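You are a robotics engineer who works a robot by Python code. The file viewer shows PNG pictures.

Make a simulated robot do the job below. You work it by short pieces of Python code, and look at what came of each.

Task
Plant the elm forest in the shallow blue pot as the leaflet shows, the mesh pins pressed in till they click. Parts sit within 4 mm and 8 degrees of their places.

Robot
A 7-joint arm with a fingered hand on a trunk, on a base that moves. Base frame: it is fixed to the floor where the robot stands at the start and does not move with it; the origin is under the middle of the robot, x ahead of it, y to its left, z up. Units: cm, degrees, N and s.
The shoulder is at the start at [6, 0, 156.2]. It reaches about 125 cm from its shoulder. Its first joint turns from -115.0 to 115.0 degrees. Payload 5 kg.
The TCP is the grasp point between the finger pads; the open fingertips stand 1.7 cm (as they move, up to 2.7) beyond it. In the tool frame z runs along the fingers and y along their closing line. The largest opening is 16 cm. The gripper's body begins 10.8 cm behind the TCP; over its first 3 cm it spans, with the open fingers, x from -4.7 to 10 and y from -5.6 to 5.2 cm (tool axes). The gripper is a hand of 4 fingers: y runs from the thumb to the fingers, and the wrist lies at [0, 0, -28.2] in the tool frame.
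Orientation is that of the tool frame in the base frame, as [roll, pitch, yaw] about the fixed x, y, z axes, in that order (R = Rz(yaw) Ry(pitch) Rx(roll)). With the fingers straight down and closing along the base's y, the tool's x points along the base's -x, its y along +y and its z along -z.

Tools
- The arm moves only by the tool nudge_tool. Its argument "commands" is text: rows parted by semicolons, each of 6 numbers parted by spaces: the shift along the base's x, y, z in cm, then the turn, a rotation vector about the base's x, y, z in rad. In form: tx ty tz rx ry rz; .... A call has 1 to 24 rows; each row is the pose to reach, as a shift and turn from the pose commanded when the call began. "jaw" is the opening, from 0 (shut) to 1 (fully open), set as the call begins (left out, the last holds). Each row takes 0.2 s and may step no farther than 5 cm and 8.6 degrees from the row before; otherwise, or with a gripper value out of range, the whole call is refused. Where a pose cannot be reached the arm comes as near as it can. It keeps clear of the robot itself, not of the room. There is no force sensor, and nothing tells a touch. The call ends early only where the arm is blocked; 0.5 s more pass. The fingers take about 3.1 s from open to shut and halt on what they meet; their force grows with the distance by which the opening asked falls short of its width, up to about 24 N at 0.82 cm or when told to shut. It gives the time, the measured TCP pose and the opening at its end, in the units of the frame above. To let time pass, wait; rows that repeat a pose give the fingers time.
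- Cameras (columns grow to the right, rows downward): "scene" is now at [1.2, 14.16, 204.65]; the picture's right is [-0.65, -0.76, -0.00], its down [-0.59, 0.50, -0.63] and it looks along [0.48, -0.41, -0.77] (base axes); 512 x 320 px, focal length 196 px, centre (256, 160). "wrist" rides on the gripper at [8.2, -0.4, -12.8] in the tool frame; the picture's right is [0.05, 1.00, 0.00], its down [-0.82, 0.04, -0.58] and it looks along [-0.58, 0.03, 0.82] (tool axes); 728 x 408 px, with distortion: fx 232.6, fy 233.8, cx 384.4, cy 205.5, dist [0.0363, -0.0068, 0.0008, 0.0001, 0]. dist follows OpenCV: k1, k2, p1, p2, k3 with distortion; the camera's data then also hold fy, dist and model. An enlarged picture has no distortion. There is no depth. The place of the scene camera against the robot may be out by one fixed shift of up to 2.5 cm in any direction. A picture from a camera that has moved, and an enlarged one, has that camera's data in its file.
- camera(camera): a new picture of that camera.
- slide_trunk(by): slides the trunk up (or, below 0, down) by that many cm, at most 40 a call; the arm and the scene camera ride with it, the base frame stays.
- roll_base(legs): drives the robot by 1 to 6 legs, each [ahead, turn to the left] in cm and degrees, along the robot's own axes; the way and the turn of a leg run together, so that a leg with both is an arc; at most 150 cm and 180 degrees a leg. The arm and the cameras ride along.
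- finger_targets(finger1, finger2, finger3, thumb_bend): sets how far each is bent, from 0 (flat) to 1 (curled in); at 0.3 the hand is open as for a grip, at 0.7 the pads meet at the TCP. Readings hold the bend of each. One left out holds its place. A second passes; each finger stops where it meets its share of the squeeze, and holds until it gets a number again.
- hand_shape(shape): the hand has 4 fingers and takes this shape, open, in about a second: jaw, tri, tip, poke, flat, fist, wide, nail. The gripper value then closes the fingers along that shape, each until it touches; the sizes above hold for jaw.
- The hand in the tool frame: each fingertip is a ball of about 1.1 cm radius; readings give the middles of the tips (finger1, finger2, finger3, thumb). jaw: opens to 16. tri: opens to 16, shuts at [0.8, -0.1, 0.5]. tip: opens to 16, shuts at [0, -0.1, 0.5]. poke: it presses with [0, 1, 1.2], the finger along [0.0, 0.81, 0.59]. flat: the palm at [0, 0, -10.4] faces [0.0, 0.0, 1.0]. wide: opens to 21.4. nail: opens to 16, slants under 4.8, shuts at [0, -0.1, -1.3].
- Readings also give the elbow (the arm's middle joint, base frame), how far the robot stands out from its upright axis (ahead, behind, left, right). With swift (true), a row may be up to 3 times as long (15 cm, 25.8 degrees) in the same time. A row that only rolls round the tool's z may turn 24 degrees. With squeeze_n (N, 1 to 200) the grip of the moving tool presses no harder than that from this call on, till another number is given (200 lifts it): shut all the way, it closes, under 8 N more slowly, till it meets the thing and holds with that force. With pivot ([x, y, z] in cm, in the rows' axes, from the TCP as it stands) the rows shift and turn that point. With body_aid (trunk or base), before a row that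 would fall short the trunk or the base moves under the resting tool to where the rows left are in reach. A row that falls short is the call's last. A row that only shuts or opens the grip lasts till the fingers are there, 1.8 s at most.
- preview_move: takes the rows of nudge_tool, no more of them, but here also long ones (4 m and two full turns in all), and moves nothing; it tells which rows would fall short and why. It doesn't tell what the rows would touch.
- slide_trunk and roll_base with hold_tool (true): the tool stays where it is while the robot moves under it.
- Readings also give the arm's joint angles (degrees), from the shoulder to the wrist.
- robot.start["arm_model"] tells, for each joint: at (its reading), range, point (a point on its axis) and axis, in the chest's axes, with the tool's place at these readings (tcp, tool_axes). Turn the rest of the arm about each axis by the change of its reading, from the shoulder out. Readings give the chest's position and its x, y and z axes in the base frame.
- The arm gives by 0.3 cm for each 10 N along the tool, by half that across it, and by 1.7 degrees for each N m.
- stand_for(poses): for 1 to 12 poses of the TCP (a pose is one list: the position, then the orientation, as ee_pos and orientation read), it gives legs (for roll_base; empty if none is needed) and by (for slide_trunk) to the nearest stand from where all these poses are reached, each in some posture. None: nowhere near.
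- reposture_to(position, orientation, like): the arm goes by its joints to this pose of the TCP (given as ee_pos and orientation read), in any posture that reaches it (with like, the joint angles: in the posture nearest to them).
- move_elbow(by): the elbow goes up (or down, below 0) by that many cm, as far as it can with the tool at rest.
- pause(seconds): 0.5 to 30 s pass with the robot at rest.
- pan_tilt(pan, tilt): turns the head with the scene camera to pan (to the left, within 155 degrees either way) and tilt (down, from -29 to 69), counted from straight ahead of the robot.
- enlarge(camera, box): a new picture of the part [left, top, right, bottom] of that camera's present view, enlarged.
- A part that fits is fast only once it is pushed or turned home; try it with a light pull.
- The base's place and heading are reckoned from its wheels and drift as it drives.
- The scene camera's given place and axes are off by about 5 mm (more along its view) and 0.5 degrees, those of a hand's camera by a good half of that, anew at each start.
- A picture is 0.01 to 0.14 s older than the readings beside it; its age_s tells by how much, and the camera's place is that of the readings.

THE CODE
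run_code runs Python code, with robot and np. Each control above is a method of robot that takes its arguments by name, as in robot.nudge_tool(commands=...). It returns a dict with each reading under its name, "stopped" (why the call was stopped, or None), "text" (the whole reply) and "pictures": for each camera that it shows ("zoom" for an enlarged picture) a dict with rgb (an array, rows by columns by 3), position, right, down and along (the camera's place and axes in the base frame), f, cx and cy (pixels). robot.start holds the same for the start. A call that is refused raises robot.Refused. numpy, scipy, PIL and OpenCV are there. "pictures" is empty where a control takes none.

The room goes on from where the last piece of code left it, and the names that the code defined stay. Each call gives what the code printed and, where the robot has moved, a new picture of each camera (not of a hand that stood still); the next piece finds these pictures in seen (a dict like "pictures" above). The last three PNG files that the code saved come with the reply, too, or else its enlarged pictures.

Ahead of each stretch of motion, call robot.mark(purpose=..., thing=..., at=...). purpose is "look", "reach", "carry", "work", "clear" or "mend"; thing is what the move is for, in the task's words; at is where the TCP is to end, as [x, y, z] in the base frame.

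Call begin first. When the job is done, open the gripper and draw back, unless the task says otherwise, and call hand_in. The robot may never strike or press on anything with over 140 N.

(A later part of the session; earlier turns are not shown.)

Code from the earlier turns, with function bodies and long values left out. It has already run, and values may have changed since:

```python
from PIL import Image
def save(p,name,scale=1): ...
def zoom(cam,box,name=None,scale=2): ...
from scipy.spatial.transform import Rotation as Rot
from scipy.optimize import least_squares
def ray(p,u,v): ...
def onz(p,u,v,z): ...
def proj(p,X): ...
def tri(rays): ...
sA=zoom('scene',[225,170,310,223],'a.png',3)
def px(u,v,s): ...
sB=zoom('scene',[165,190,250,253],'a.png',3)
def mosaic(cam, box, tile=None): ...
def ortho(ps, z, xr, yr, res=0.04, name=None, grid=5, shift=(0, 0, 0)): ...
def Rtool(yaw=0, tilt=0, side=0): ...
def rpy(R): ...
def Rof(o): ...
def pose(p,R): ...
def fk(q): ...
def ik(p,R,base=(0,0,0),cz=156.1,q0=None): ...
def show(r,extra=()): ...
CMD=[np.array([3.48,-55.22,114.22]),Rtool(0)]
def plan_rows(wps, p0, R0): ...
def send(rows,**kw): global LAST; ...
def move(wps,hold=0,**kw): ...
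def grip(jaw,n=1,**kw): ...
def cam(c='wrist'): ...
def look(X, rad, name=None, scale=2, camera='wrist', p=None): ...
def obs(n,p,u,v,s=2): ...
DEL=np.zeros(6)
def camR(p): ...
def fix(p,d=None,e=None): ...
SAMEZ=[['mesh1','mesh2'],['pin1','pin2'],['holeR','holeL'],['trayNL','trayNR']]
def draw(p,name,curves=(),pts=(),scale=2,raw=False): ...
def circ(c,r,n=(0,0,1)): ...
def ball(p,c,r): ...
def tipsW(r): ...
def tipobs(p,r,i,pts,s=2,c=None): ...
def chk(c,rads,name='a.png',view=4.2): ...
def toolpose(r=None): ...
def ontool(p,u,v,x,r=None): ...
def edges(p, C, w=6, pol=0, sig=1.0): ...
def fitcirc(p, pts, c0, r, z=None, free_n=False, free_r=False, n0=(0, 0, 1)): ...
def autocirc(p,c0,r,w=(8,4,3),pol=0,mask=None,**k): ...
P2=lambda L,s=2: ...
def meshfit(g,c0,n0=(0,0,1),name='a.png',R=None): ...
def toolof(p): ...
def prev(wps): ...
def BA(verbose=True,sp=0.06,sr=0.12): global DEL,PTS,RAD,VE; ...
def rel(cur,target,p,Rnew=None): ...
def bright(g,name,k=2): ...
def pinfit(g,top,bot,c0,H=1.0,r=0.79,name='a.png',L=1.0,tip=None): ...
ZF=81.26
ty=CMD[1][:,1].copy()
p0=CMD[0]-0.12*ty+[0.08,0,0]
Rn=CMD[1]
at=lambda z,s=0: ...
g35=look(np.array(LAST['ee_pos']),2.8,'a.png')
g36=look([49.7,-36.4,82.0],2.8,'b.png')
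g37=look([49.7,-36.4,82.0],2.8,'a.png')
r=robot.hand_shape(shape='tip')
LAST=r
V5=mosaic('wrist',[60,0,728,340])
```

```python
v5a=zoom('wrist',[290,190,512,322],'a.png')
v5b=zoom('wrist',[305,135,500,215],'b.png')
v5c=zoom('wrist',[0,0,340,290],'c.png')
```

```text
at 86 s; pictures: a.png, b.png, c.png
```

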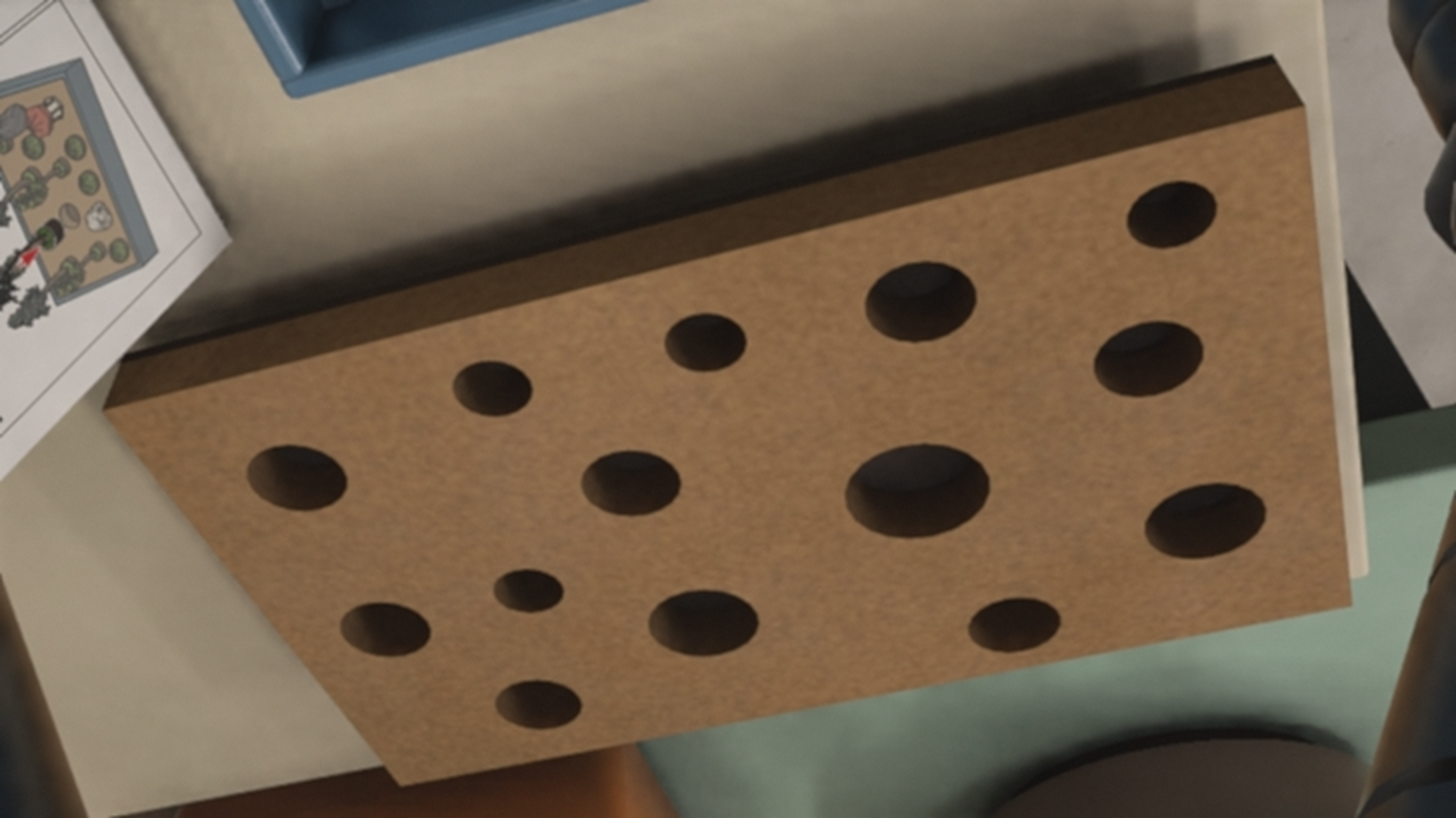

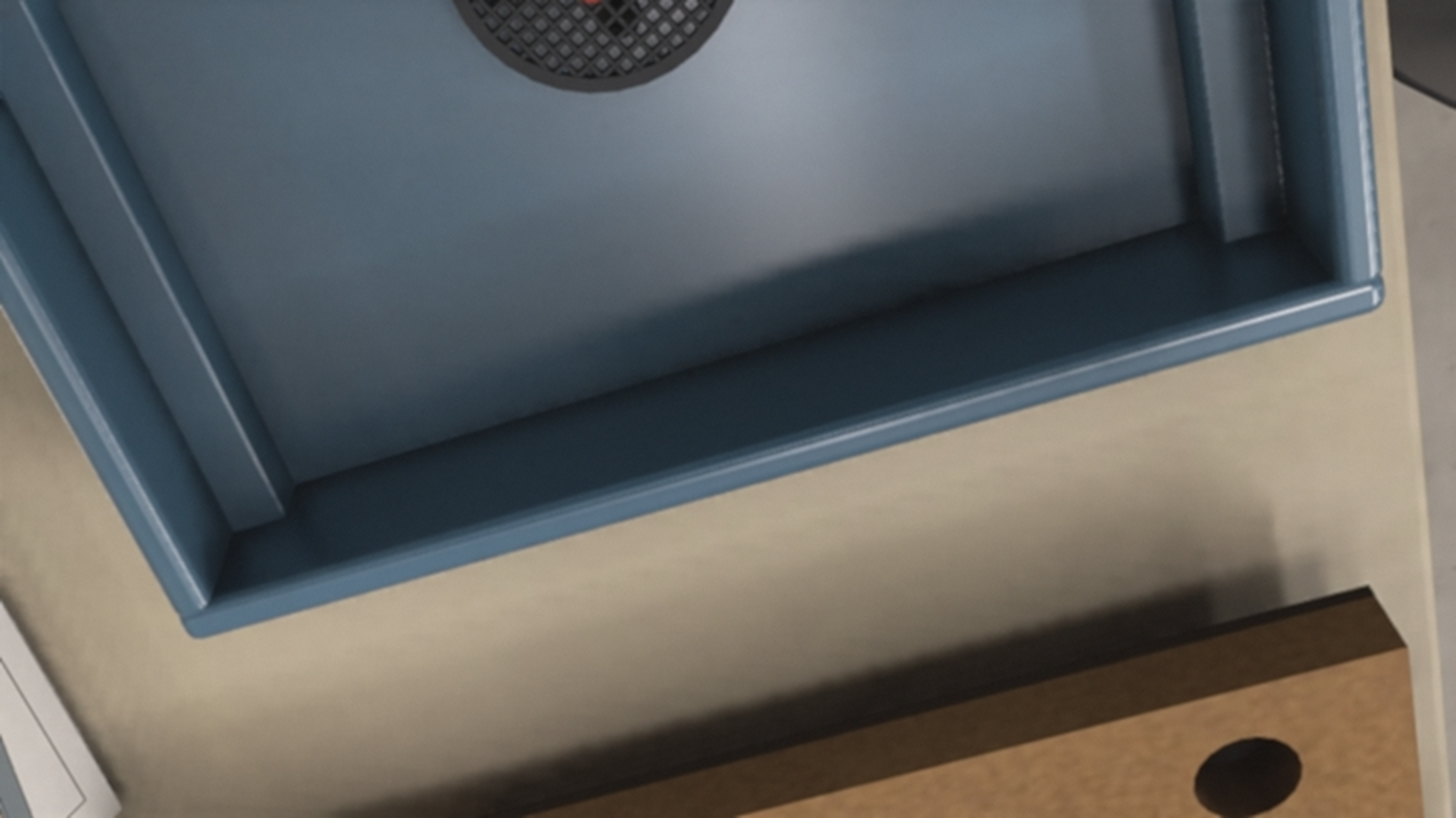

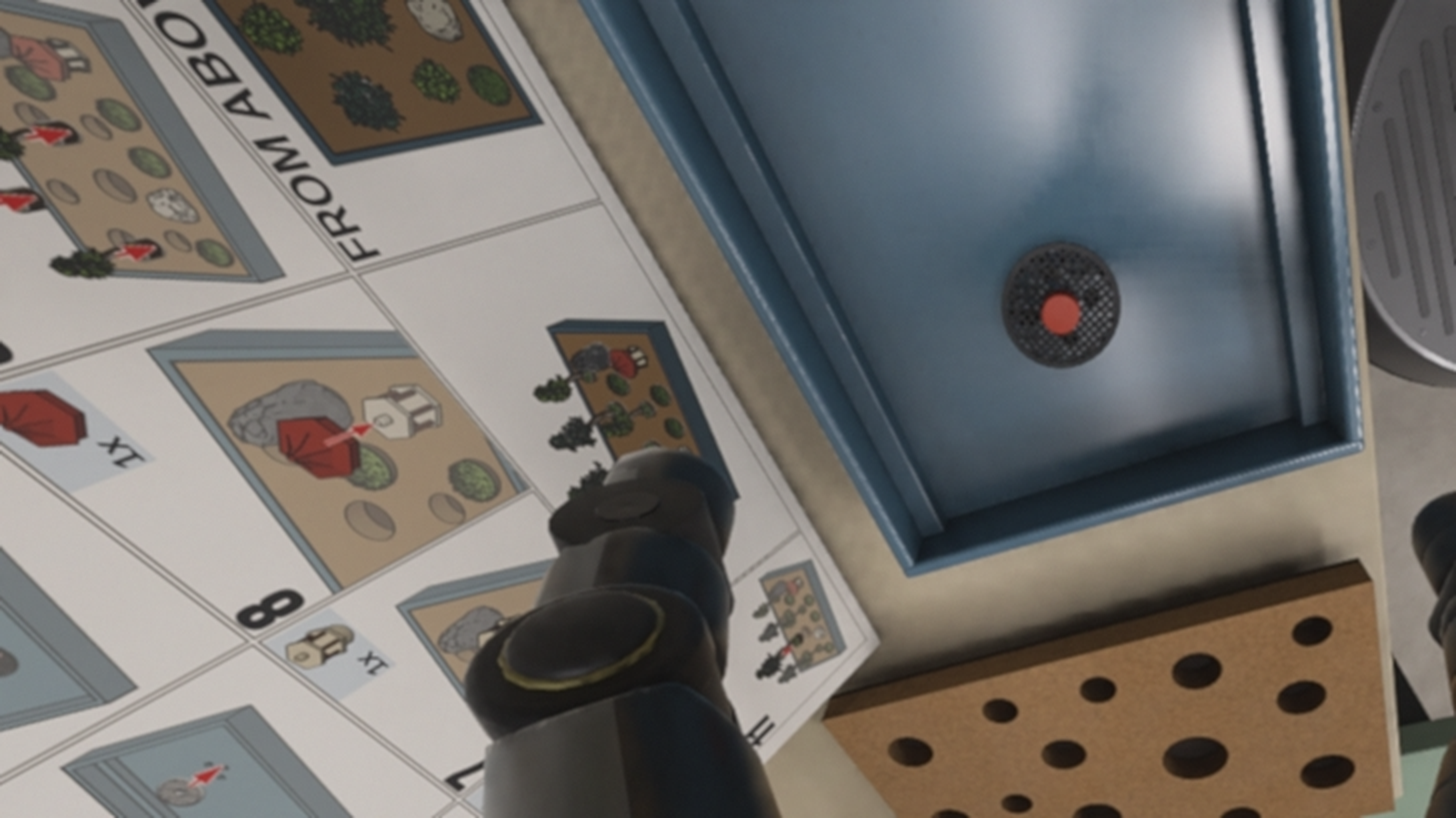

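```python
def vert(p,uv_lo,zlo,uv_hi,s=2):
    A=onz(fix(p),*px(*uv_lo,s),zlo);o,d=ray(fix(p),*px(*uv_hi,s));t=((A-o)[:2]@d[:2])/(d[:2]@d[:2]);B=o+t*d;return A,B
A,B=vert(v5b,(295,485),ZF,(286,517));print(A.round(2),B.round(2));zl=B[2]
A,B=vert(v5b,(1194,222),ZF,(1224,242));print(A.round(2),B.round(2));zl=(zl+B[2])/2
A1,B1=vert(v5b,(233,531),zl,(208,606));print(A1.round(2),B1.round(2))
A2,B2=vert(v5b,(1285,230),zl,(1338,280));print(A2.round(2),B2.round(2),'inner width',np.linalg.norm((A1-A2)[:2]),np.linalg.norm((B1-B2)[:2]))
print('dir',np.degrees(np.arctan2(*(A1-A2)[1::-1])),np.degrees(np.arctan2(*(PTS['holeL']-PTS['holeR'])[1::-1]))-90)
PC=(PTS['holeL']+PTS['holeR'])/2;print(PC,'half length',np.linalg.norm(((A1+A2)/2-PC)[:2]))
# scene camera correction from known points
SP=[(sA,px(769,449,3),PTS['holeR']),(sA,px(417,643,3),PTS['holeL']),(sA,px(1227,350,3),PTS['mesh1']),(sA,px(1360,273,3),PTS['mesh2']),(sA,px(1196,480,3),PTS['trayNL'])]
cornS=[px(*c,3) for c in [(410,246),(832,35),(1157,627),(697,905)]]
cornW=[px(*c,2) for c in [(402,786),(104,408),(1304,106),(1352,605)]]
def f(x):
    d=x[:6];res=list(d[:3]/1.5)+list(d[3:]/0.5)
    for p,uv,X in SP: res+=list((proj(fix(p,d),X)-uv)/0.7)
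    X=np.c_[x[7:].reshape(4,2),np.full(4,x[6])]
    for i in range(4):
        res+=list((proj(fix(sB,d),X[i])-cornS[i])/0.7)+list((proj(fix(v5a),X[i])-cornW[i])/1.5)
    return np.array(res)
X0=np.array([onz(fix(v5a),*c,84)[:2] for c in cornW])
s=least_squares(f,np.r_[np.zeros(6),84,X0.ravel()]);DS=s.x[:6];ZP=s.x[6];PCn=np.c_[s.x[7:].reshape(4,2),np.full(4,ZP)]
print('scene',DS.round(2),'cost',2*s.cost,'\n',PCn.round(2),[np.linalg.norm(PCn[i]-PCn[(i+1)%4]).round(2) for i in range(4)])
print('plate side',vert(v5a,(1304,106),ZP,(1272,56)))
```

```text
[ 62.34 -13.79  81.26] [ 62.34 -13.79  82.48]
[ 44.63 -11.04  81.26] [ 44.43 -11.09  82.51]
[ 63.44 -14.    82.5 ] [ 63.45 -14.    85.1 ]
[ 43.41 -10.82  82.5 ] [ 43.26 -10.86  84.84] inner width 20.28321653543442 20.42814083281296
dir -9.023757022834186 -8.88107111923587
[ 50.94951127 -28.54814765  81.27109539] half length 16.330590564041376
scene [-1.   -1.22 -0.05 -0.3  -0.06 -0.2 ] cost 7.351725528818186 
 [[78.4  13.33 84.09]
 [75.44 -6.59 84.09]
 [43.73 -2.07 84.09]
 [46.5  17.68 84.09]] [np.float64(20.14), np.float64(32.03), np.float64(19.94), np.float64(32.19)]
plate side (array([43.75333473, -2.13304139, 84.09123623]), array([43.7623664 , -2.13132163, 82.00392086]))
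at 86 s; pictures: none, as the robot has not moved
```

```python
HO={'N':(297,477.5),'M':(493,388),'L':(705.5,342),'K':(921,301),'J':(1172,214),'H':(1148.5,358.5),'C':(1205.5,520.5),'E':(917.5,490),'I':(631,483),'F':(528.5,590.5),'G':(386,629),'D':(704,622.5),'B':(538.5,704.5),'A':(1014,624.5)}
HR={'A':1.42,'B':1.42,'C':1.73,'D':1.73,'E':2.08,'F':1.07,'G':1.42,'H':1.42,'I':1.42,'J':1.07,'K':1.42,'L':1.07,'M':1.07,'N':1.42}
HP={}
for k,uv in HO.items():
    c0=onz(fix(v5a),*px(*uv,2),ZP);c,n,rr,e=autocirc(v5a,c0,HR[k],z=ZP,w=(4,3),pol=1,free_r=True);HP[k]=c;print(k,c.round(2),round(rr,2),round(e,3))
    obs('pl'+k,v5a,*((proj(fix(v5a),c)+0.5)*2-0.5))
d=HP['K']-HP['D'];yawP=np.degrees(np.arctan2(-d[0],d[1]));print('dist',np.linalg.norm(d),'yaw',yawP)
cen=PCn.mean(0);print('centre',cen,'offset',np.cross(d/np.linalg.norm(d),cen-HP['D']))
mid=(HP['K']+HP['D'])/2;RP=Rtool(yawP)
wps=[([56,-6,98],Rtool(100),4.0,1),([mid[0],mid[1],89.0],RP,3.0)]
prev(wps)
r=move(wps,jaw=12.4/16,hold=1)
V6=mosaic('wrist',[100,0,728,340])
T=tipsW(LAST);print(T.round(2))
g38=look(HP['D']+[0,0,2],5);draw(g38,'a.png',[circ(HP['D'],1.73),ball(g38,T[3],1.2)])
g39=look(HP['K']+[0,0,2],5);draw(g39,'b.png',[circ(HP['K'],1.42),ball(g39,T[1],1.07)])
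```

```text
N [72.3  -1.82 84.09] 1.42 0.009
M [65.43 -2.48 84.09] 1.07 0.004
L [59.51 -1.44 84.09] 1.07 0.002
K [53.93 -0.26 84.09] 1.42 0.006
J [47.37 -0.25 84.09] 1.07 0.002
H [49.25  4.44 84.09] 1.42 0.005
C [49.59 11.79 84.09] 1.72 0.012
E [56.65  6.75 84.09] 2.07 0.005
I [63.85  2.71 84.09] 1.42 0.003
F [68.95  5.76 84.09] 1.07 0.008
G [73.97  5.46 84.09] 1.41 0.011
D [64.86  9.67 84.09] 1.72 0.001
B [71.67 11.27 84.09] 1.42 0.016
A [56.19 14.12 84.09] 1.42 0.001
dist 14.766384754356285 yaw 132.26365766846342
centre [61.01658296  5.58772645 84.09123623] offset [0.         0.         0.43865829]
10 every row is in reach
fingertips at the last pose, as now bent (base frame): [[52.1, -5.9, 90.5], [52.7, -1.4, 88.4], [48.1, -1.5, 90.5], [66.2, 10.9, 88.6]]
t 88.7 pos [59.44, 4.56, 88.87] ori [-180.0, 0.1, -47.7] gap 12.39 stopped None
 tips [[2.98, 12.51, -1.47], [0.02, 7.39, 0.52], [-2.98, 11.99, -1.17], [-0.02, -7.57, 0.39]] bend [0.01, 0.39, 0.04, 0.39] q [-20.2, 48.8, -17.8, 120.5, -131.7, -18.0, -81.1] chest [0.14, 0.04, 130.28]
 cmd [59.39  4.7  89.  ] err [ 0.05 -0.14 -0.13] [0.07 0.07 0.04]
[[52.19 -6.07 90.33]
 [53.99 -0.43 88.35]
 [48.57 -1.31 90.05]
 [65.03  9.67 88.48]]
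at 89 s; pictures: scene, wrist, a.png, b.png
```

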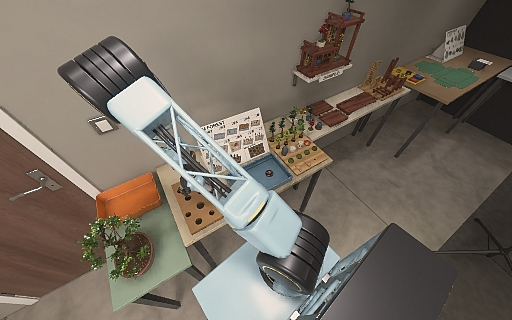

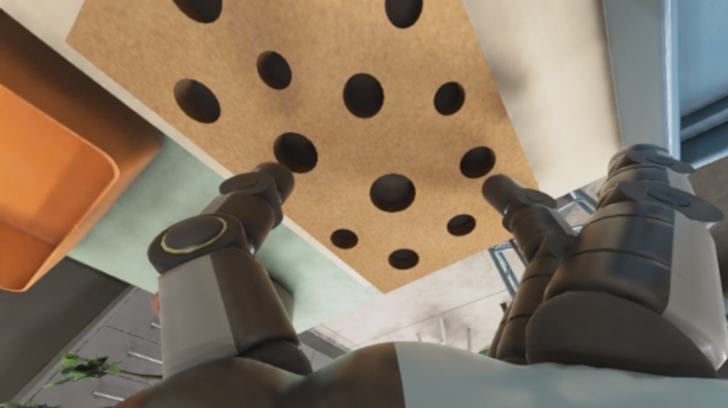

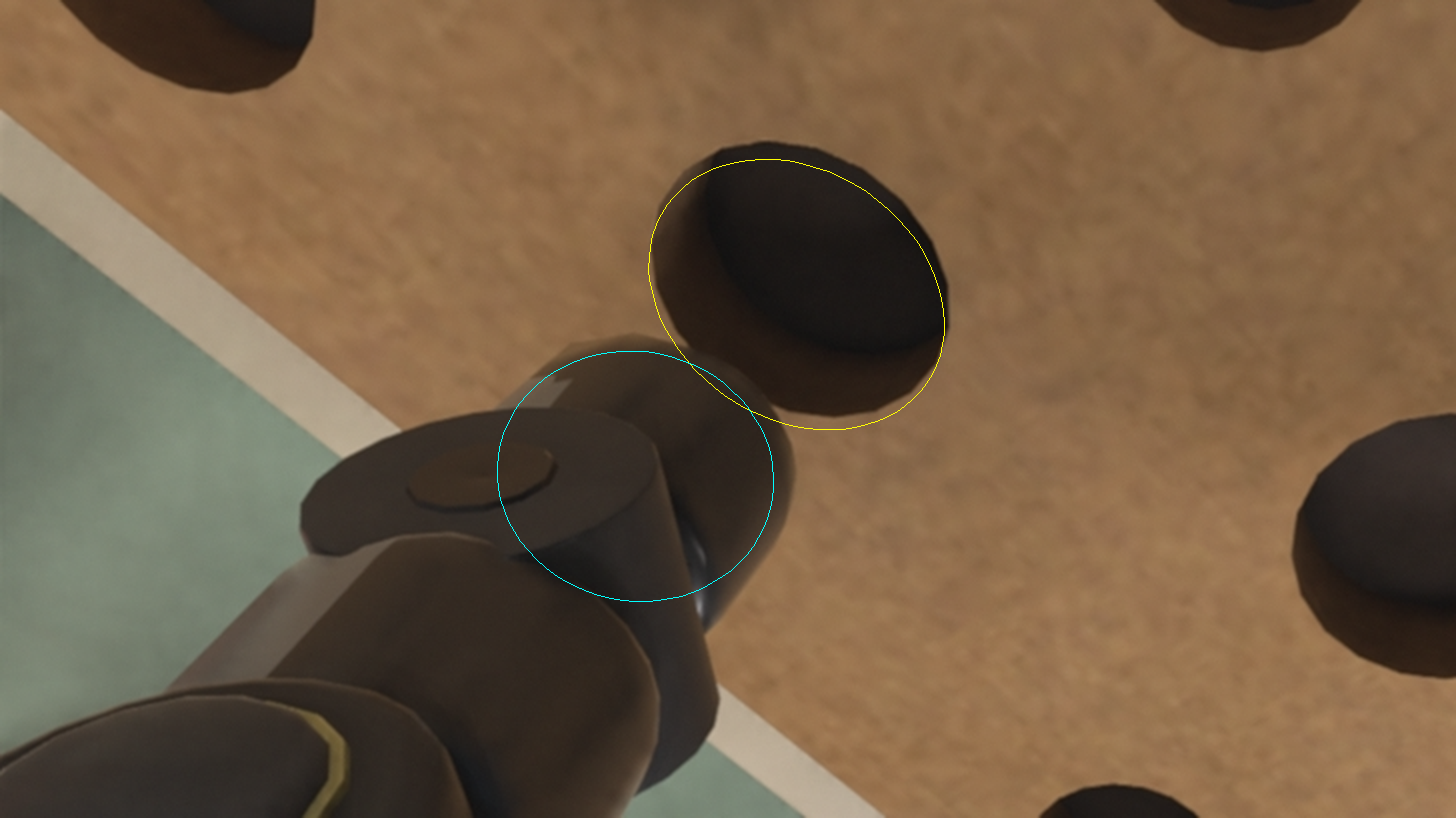

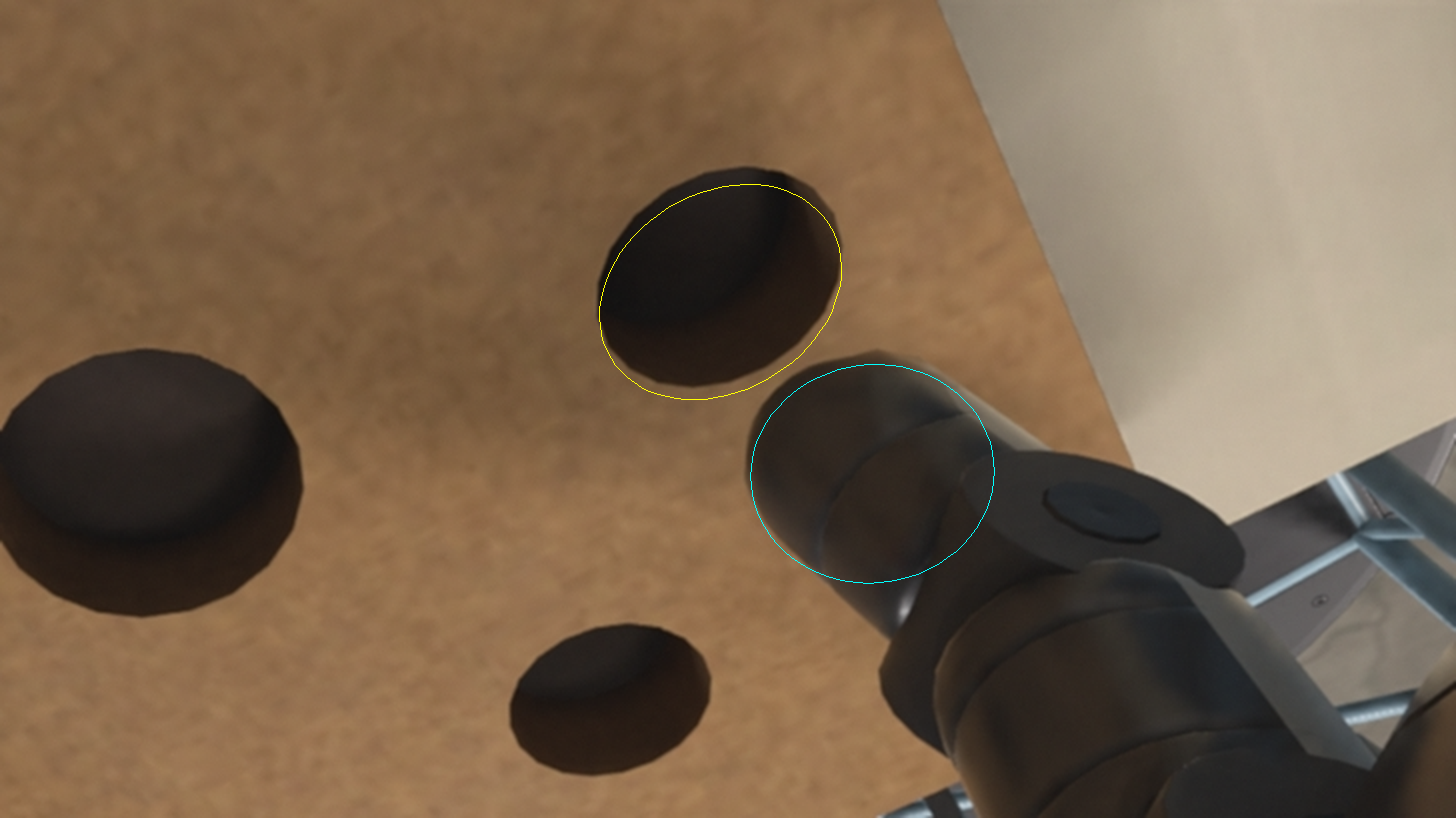

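```python
def tipsP(p,r=None):
    tp,tR=toolof(p);return tp+np.array((r or LAST)['fingertips'])@tR.T
def holefit(c0,r,z,view=3.0,w=(16,8,4,3),pol=1,p=None):
    g=look(c0,view,p=p);c,n,rr,e=autocirc(g,c0,r,z=z,w=w,pol=pol);return g,c,e
w_=robot.camera(camera='wrist')['pictures']['wrist']
HP2={}
for k in 'DKEIFLBHCA':
    g_,c,e=holefit(HP[k],HR[k],ZP,p=w_);HP2[k]=c;print(k,c.round(2),(c-HP[k]).round(2),round(e,3))
    obs('pl'+k,g_,*((proj(fix(g_),c)+0.5)*2-0.5))
SAMEZ.append(['pl'+k for k in 'DKEIFLBHCA'])
BA(False);print(DEL.round(3),{k:PTS['pl'+k].round(2) for k in 'DKE'},PTS['holeL'],PTS['trayNL'])
def ontool(p,u,v,x):
    tp,tR=toolof(p);o,d=ray(fix(p),u,v);o=tR.T@(o-tp);d=tR.T@d;return o+d*(x-o[0])/d[0]
print('DIP f',ontool(g39,*px(1102,512,2),1.1),'DIP t',ontool(g38,*px(480,477,2),1.3))
ZP=PTS['plE'][2]
g40=look(PTS['plE'],3);cE=autocirc(g40,PTS['plE'],2.075,z=ZP,w=(12,6,3),pol=1)[0]
draw(g40,'a.png',[circ(cE,2.075),circ(cE-[0,0,1.6],2.075),circ(cE-[0,0,1.8],2.075),circ(cE-[0,0,2.0],2.075)])
```

```text
D [64.93  9.47 84.09] [ 0.07 -0.2   0.  ] 0.006
K [54.11 -0.36 84.09] [ 0.19 -0.1   0.  ] 0.012
E [56.79  6.6  84.09] [ 0.14 -0.16  0.  ] 0.008
I [63.95  2.56 84.09] [ 0.1  -0.16  0.  ] 0.013
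F [69.    5.58 84.09] [ 0.05 -0.17  0.  ] 0.011
L [59.66 -1.55 84.09] [ 0.15 -0.1   0.  ] 0.015
B [71.7  11.06 84.09] [ 0.03 -0.21  0.  ] 0.011
H [49.45  4.32 84.09] [ 0.19 -0.12  0.  ] 0.013
C [49.75 11.64 84.09] [ 0.16 -0.15  0.  ] 0.006
A [56.3  13.94 84.09] [ 0.11 -0.18  0.  ] 0.019
[-0.245  0.257  0.166 -0.223 -0.287  0.135] {'D': array([64.9 ,  9.52, 84.02]), 'K': array([53.99, -0.32, 84.01]), 'E': array([56.72,  6.66, 84.02])} [ 52.20968503 -20.65394759  81.25136505] [ 37.73435965 -48.19698554  81.62684309]
DIP f [ 1.1         7.91262229 -1.92376189] DIP t [ 1.3        -7.75139646 -2.00865276]
at 89 s; pictures: a.png
```

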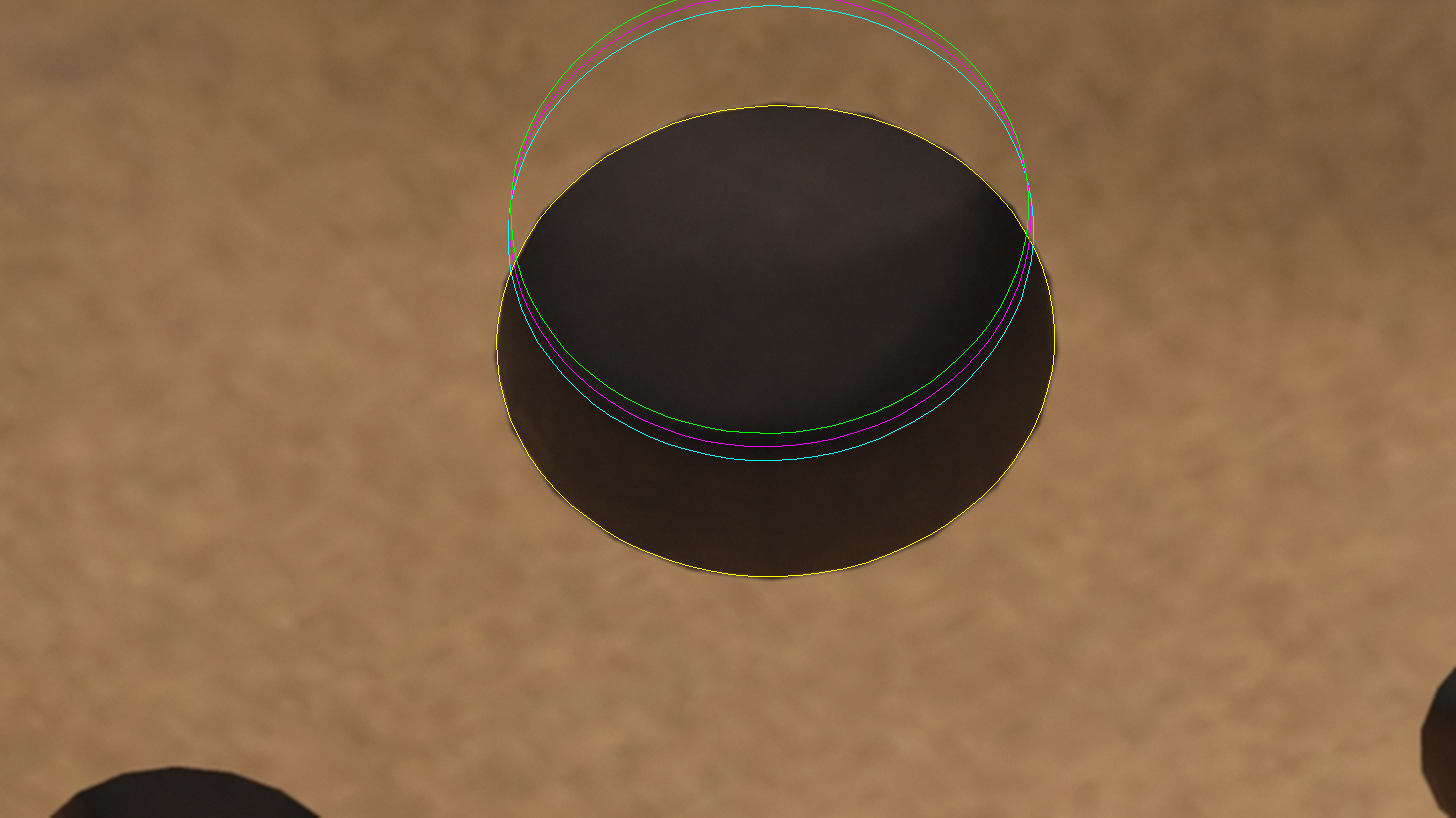

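```python
r=robot.finger_targets(finger1=1,finger3=1);LAST=r;show(r)
```

```text
t 89.9 pos [59.42, 4.58, 88.91] ori [-179.9, 0.1, -47.7] gap 14.84 stopped None
 tips [[2.96, 8.52, 0.86], [0.02, 7.39, 0.52], [-3.05, 8.59, 1.04], [-0.02, -7.57, 0.39]] bend [0.32, 0.39, 0.31, 0.36] q [-20.1, 48.8, -17.8, 120.5, -131.7, -18.0, -81.1] chest [0.11, 0.06, 130.27]
at 90 s; pictures: scene, wrist
```

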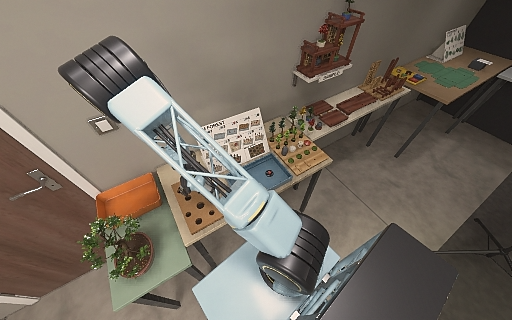

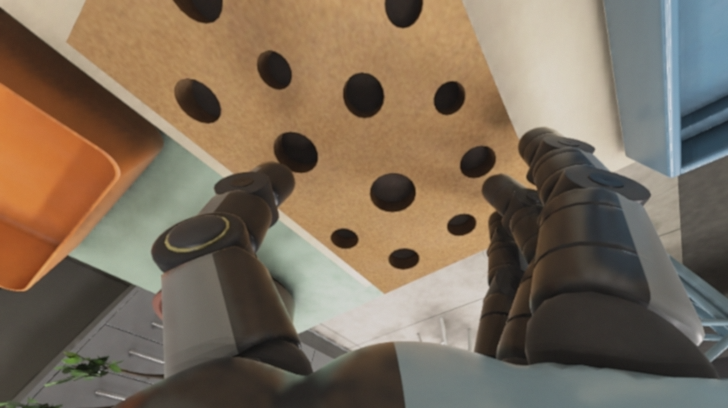

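```python
r=robot.pause(seconds=1.0);LAST=r;show(r)
```

```text
t 90.9 pos [59.42, 4.58, 88.9] ori [-179.9, 0.1, -47.7] gap 10.6 stopped None
 tips [[3.0, 4.13, 1.56], [0.02, 7.39, 0.52], [-3.02, 4.09, 1.7], [-0.02, -7.57, 0.39]] bend [0.53, 0.39, 0.52, 0.41] q [-20.1, 48.8, -17.8, 120.5, -131.7, -18.0, -81.1] chest [0.11, 0.06, 130.27]
at 91 s; pictures: scene, wrist
```

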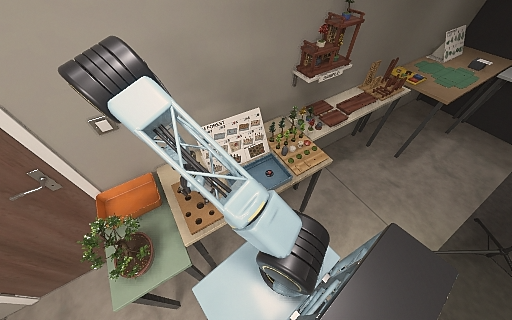

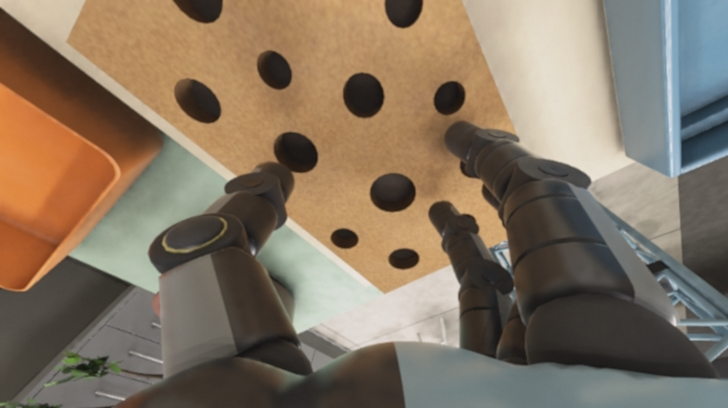

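```python
r=robot.pause(seconds=2.4);LAST=r;show(r)
```

```text
t 93.3 pos [59.42, 4.58, 88.91] ori [-179.9, 0.1, -47.7] gap 4.99 stopped None
 tips [[2.98, -2.15, -1.62], [0.02, 7.39, 0.52], [-3.05, -1.71, -0.87], [-0.02, -7.57, 0.39]] bend [0.85, 0.39, 0.82, 0.41] q [-20.1, 48.8, -17.8, 120.5, -131.7, -18.0, -81.1] chest [0.11, 0.06, 130.27]
at 93 s; pictures: scene, wrist
```

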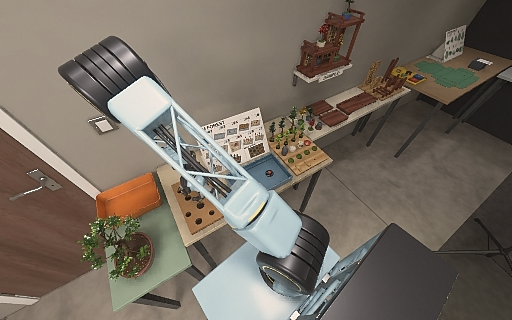

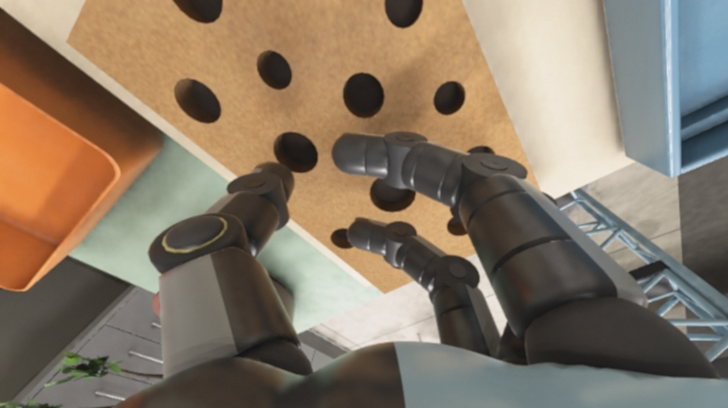

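```python
def ballfit(p,pts,r,c0,s=2):
    tp,tR=toolof(p);q=fix(p);D=[ray(q,*px(*a,s))[1] for a in pts]
    f=lambda x:[np.linalg.norm(np.cross(tp+tR@[0,x[0],x[1]]-q['position'],d))-r for d in D]
    x=least_squares(f,c0[1:]).x;return np.array([0,x[0],x[1]])
bt=ballfit(g38,[(635,334),(700,348),(760,392),(790,440),(794,480),(778,535)],1.2,[0,-7.5,0.4])
bf=ballfit(g39,[(875,350),(810,370),(765,405),(746,460),(752,510),(790,555)],1.07,[0,7.4,0.5]);print(bt,bf)
tp,tR=toolof(g38)
hD=autocirc(g38,HP2['D'],1.72,z=ZP,w=(8,4,3),pol=1)[0];hK=autocirc(g39,HP2['K'],1.42,z=ZP,w=(8,4,3),pol=1)[0]
print('holes tool',(tR.T@(hD-tp)).round(2),(tR.T@(hK-tp)).round(2))
d=hK-hD;dy=np.degrees(np.arctan2(-d[0],d[1]))-np.degrees(np.arctan2(-tR[0,1],tR[1,1]));print('dyaw',dy)
RP=Rot.from_euler('z',dy,degrees=True).as_matrix()@CMD[1];u=d/np.linalg.norm(d)
pn,_=rel(tp+tR@bf,hK-0.05*u+[0,0,1.4],g38,RP);print(pn)
r=move([(pn,RP,1.0)],hold=1)
g41=look(hD+[0,0,0.5],3);tp,tR=toolof(g41);draw(g41,'a.png',[circ(hD,1.72),ball(g41,tp+tR@bt,1.2)])
```

```text
[ 0.         -7.55542209  0.51275972] [0.         7.25050819 0.54463443]
holes tool [ 0.07 -7.49  4.72] [0.   7.17 4.72]
dyaw -0.2782450701379844
[59.50595223  4.76856753 86.2240678 ]
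t 94.6 pos [59.47, 4.61, 86.14] ori [179.8, 0.3, -48.1] gap 5.31 stopped None
 tips [[3.06, -2.57, -3.15], [0.02, 7.39, 0.52], [-3.07, -2.43, -2.54], [-0.02, -7.57, 0.39]] bend [0.92, 0.39, 0.89, 0.41] q [-18.4, 51.6, -15.5, 119.3, -130.0, -15.9, -82.2] chest [0.12, 0.06, 130.28]
 cmd [59.51  4.77 86.22] err [-0.04 -0.16 -0.08] [ 0.09  0.35 -0.08]
at 95 s; pictures: scene, wrist, a.png
```

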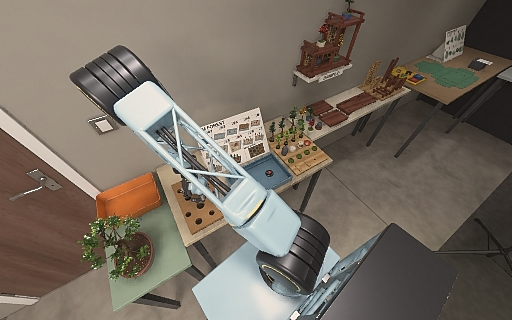

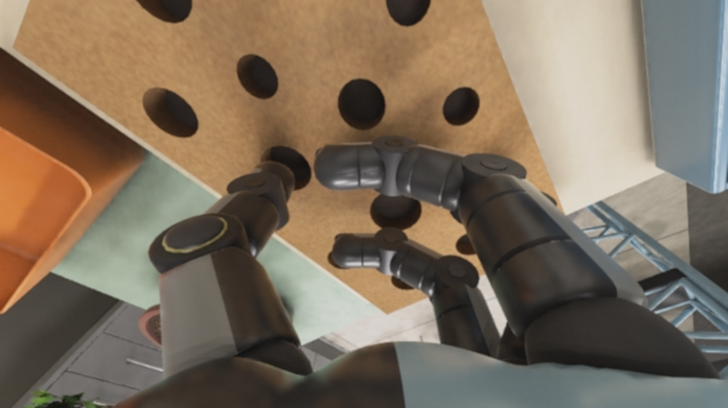

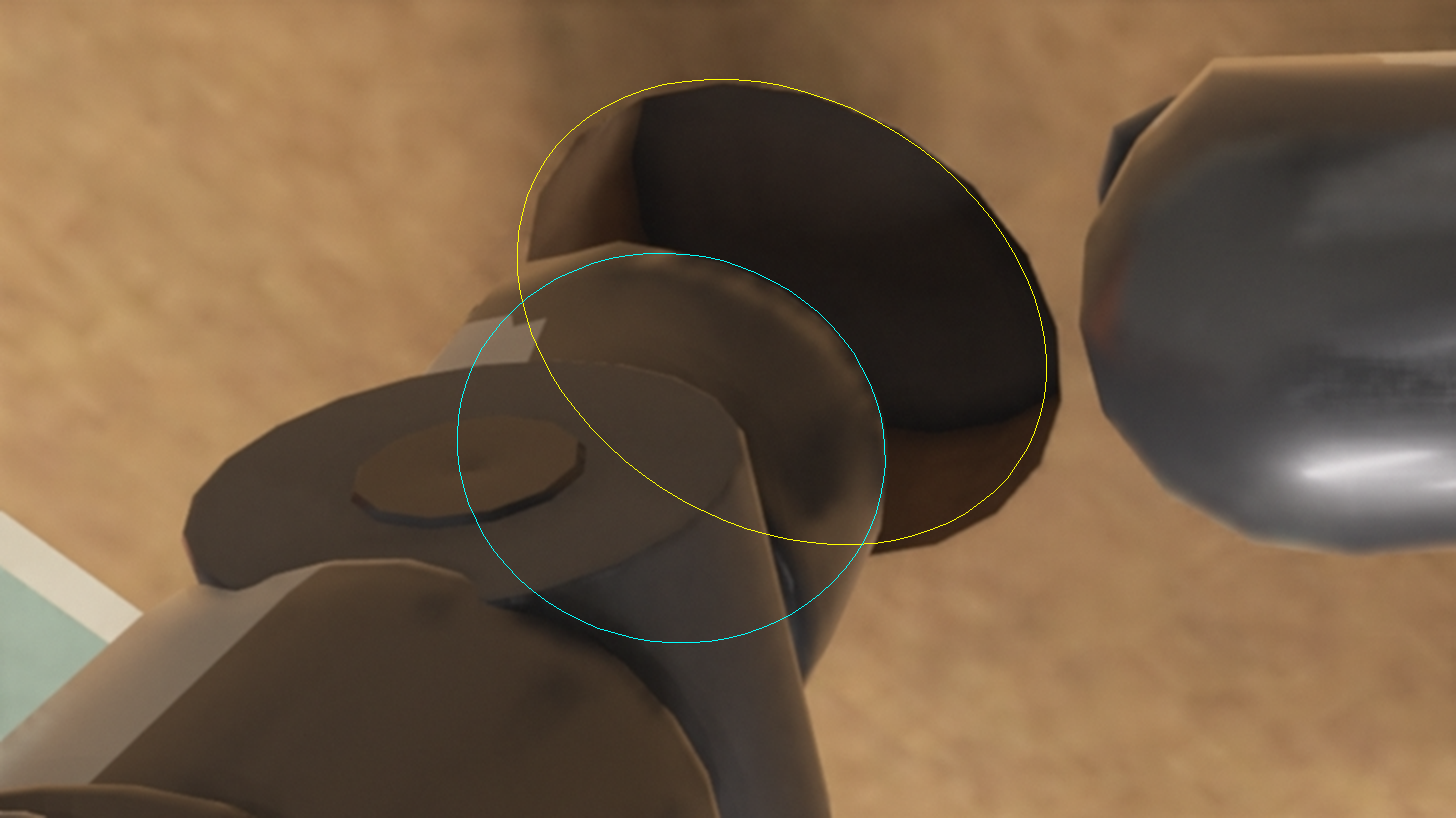

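```python
print('idle DIP',ontool(seen['wrist'],395,143,4.1))
p0=CMD[0]+0.05*CMD[1][:,1];p0[2]=84.05
r=move([(p0,None,0.6)])
r=robot.finger_targets(finger2=0.5,thumb_bend=0.55);LAST=r;show(r)
g42=look(hD+[0,0,0.5],3,'a.png');print(toolof(g42)[0])
```

```text
idle DIP [ 4.1        -0.1082837  -2.65434052]
t 95.9 pos [59.36, 4.72, 83.97] ori [179.8, 0.3, -48.1] gap 6.28 stopped None
 tips [[2.98, -2.58, -4.88], [0.02, 7.39, 0.52], [-2.96, -2.58, -4.23], [0.05, -7.45, 0.35]] bend [0.98, 0.39, 0.95, 0.41] q [-16.6, 53.8, -13.3, 118.4, -128.8, -13.9, -83.6] chest [0.1, 0.07, 130.28]
 cmd [59.47  4.74 84.05] err [-0.11 -0.02 -0.08] [ 0.09  0.35 -0.08]
t 96.8 pos [59.51, 4.63, 84.33] ori [-179.4, 0.0, -47.8] gap 6.13 stopped None
 tips [[3.02, -2.48, -5.3], [-0.03, 6.61, 0.67], [-3.0, -2.58, -5.2], [0.0, -6.33, 0.62]] bend [1.0, 0.42, 1.0, 0.35] q [-15.2, 53.2, -11.9, 118.8, -128.5, -12.8, -84.8] chest [0.1, 0.05, 130.28]
[59.44095511  4.8248934  84.2297176 ]
at 97 s; pictures: scene, wrist, a.png
```

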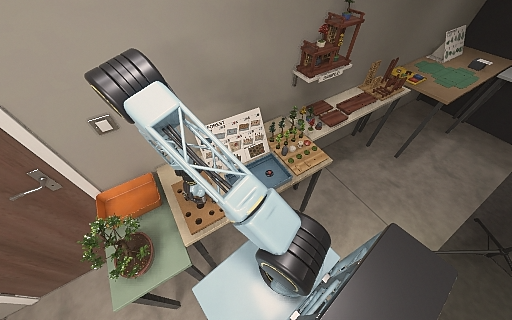

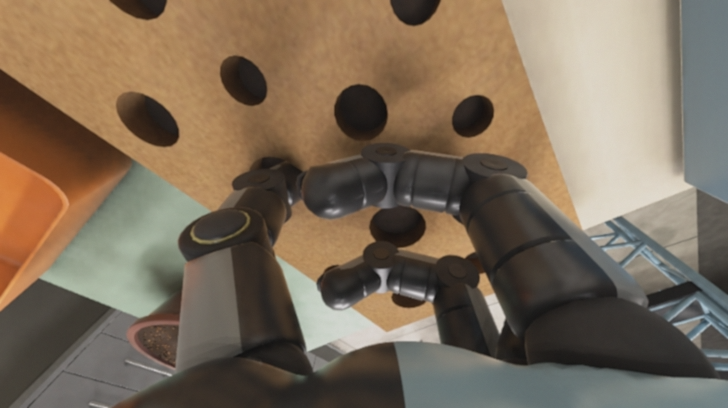

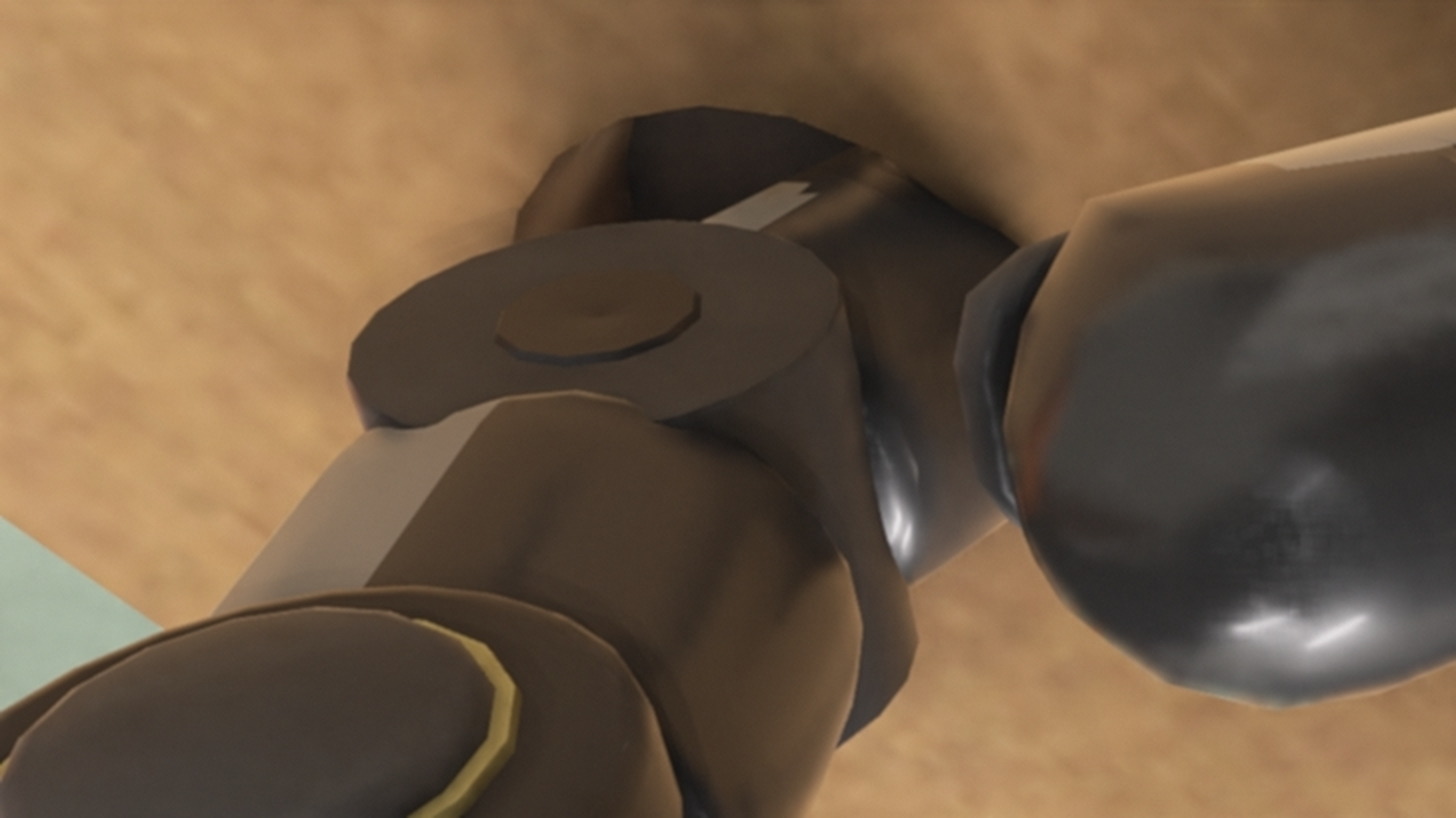

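```python
robot.mark(purpose='carry',thing='soil plate',at=[51.5,-30,84.6])
p0=CMD[0].copy()
r=move([(p0+[-0.1,0.15,2.4],None,0.6)],hold=1)
w_=robot.camera(camera='wrist')['pictures']['wrist'];tp,tR=toolof(w_);print(tp,rpy(tR))
im=Image.fromarray(w_['rgb']);
PW={k:PTS['pl'+k] if 'pl'+k in PTS else HP[k] for k in HP}
dz=np.array([-0.1,0.15,2.1])
draw(w_,'a.png',[circ(PW[k]+dz,HR[k]) for k in 'BFILGM'])
```

```text
t 98.3 pos [59.33, 4.88, 86.39] ori [179.9, 0.1, -48.1] gap 6.11 stopped None
 tips [[3.02, -2.48, -5.3], [-0.03, 6.61, 0.67], [-2.93, -2.47, -5.29], [0.06, -6.18, 0.71]] bend [1.0, 0.42, 1.0, 0.35] q [-18.7, 51.1, -15.6, 119.7, -129.7, -15.9, -82.3] chest [0.14, 0.05, 130.27]
 cmd [59.37  4.89 86.45] err [-0.04 -0.01 -0.06] [ 0.01  0.14 -0.09]
[59.21447516  4.81314765 86.53012139] [ 1.79901313e+02  1.73713041e-01 -4.81429265e+01]
at 98 s; pictures: scene, wrist, a.png
```

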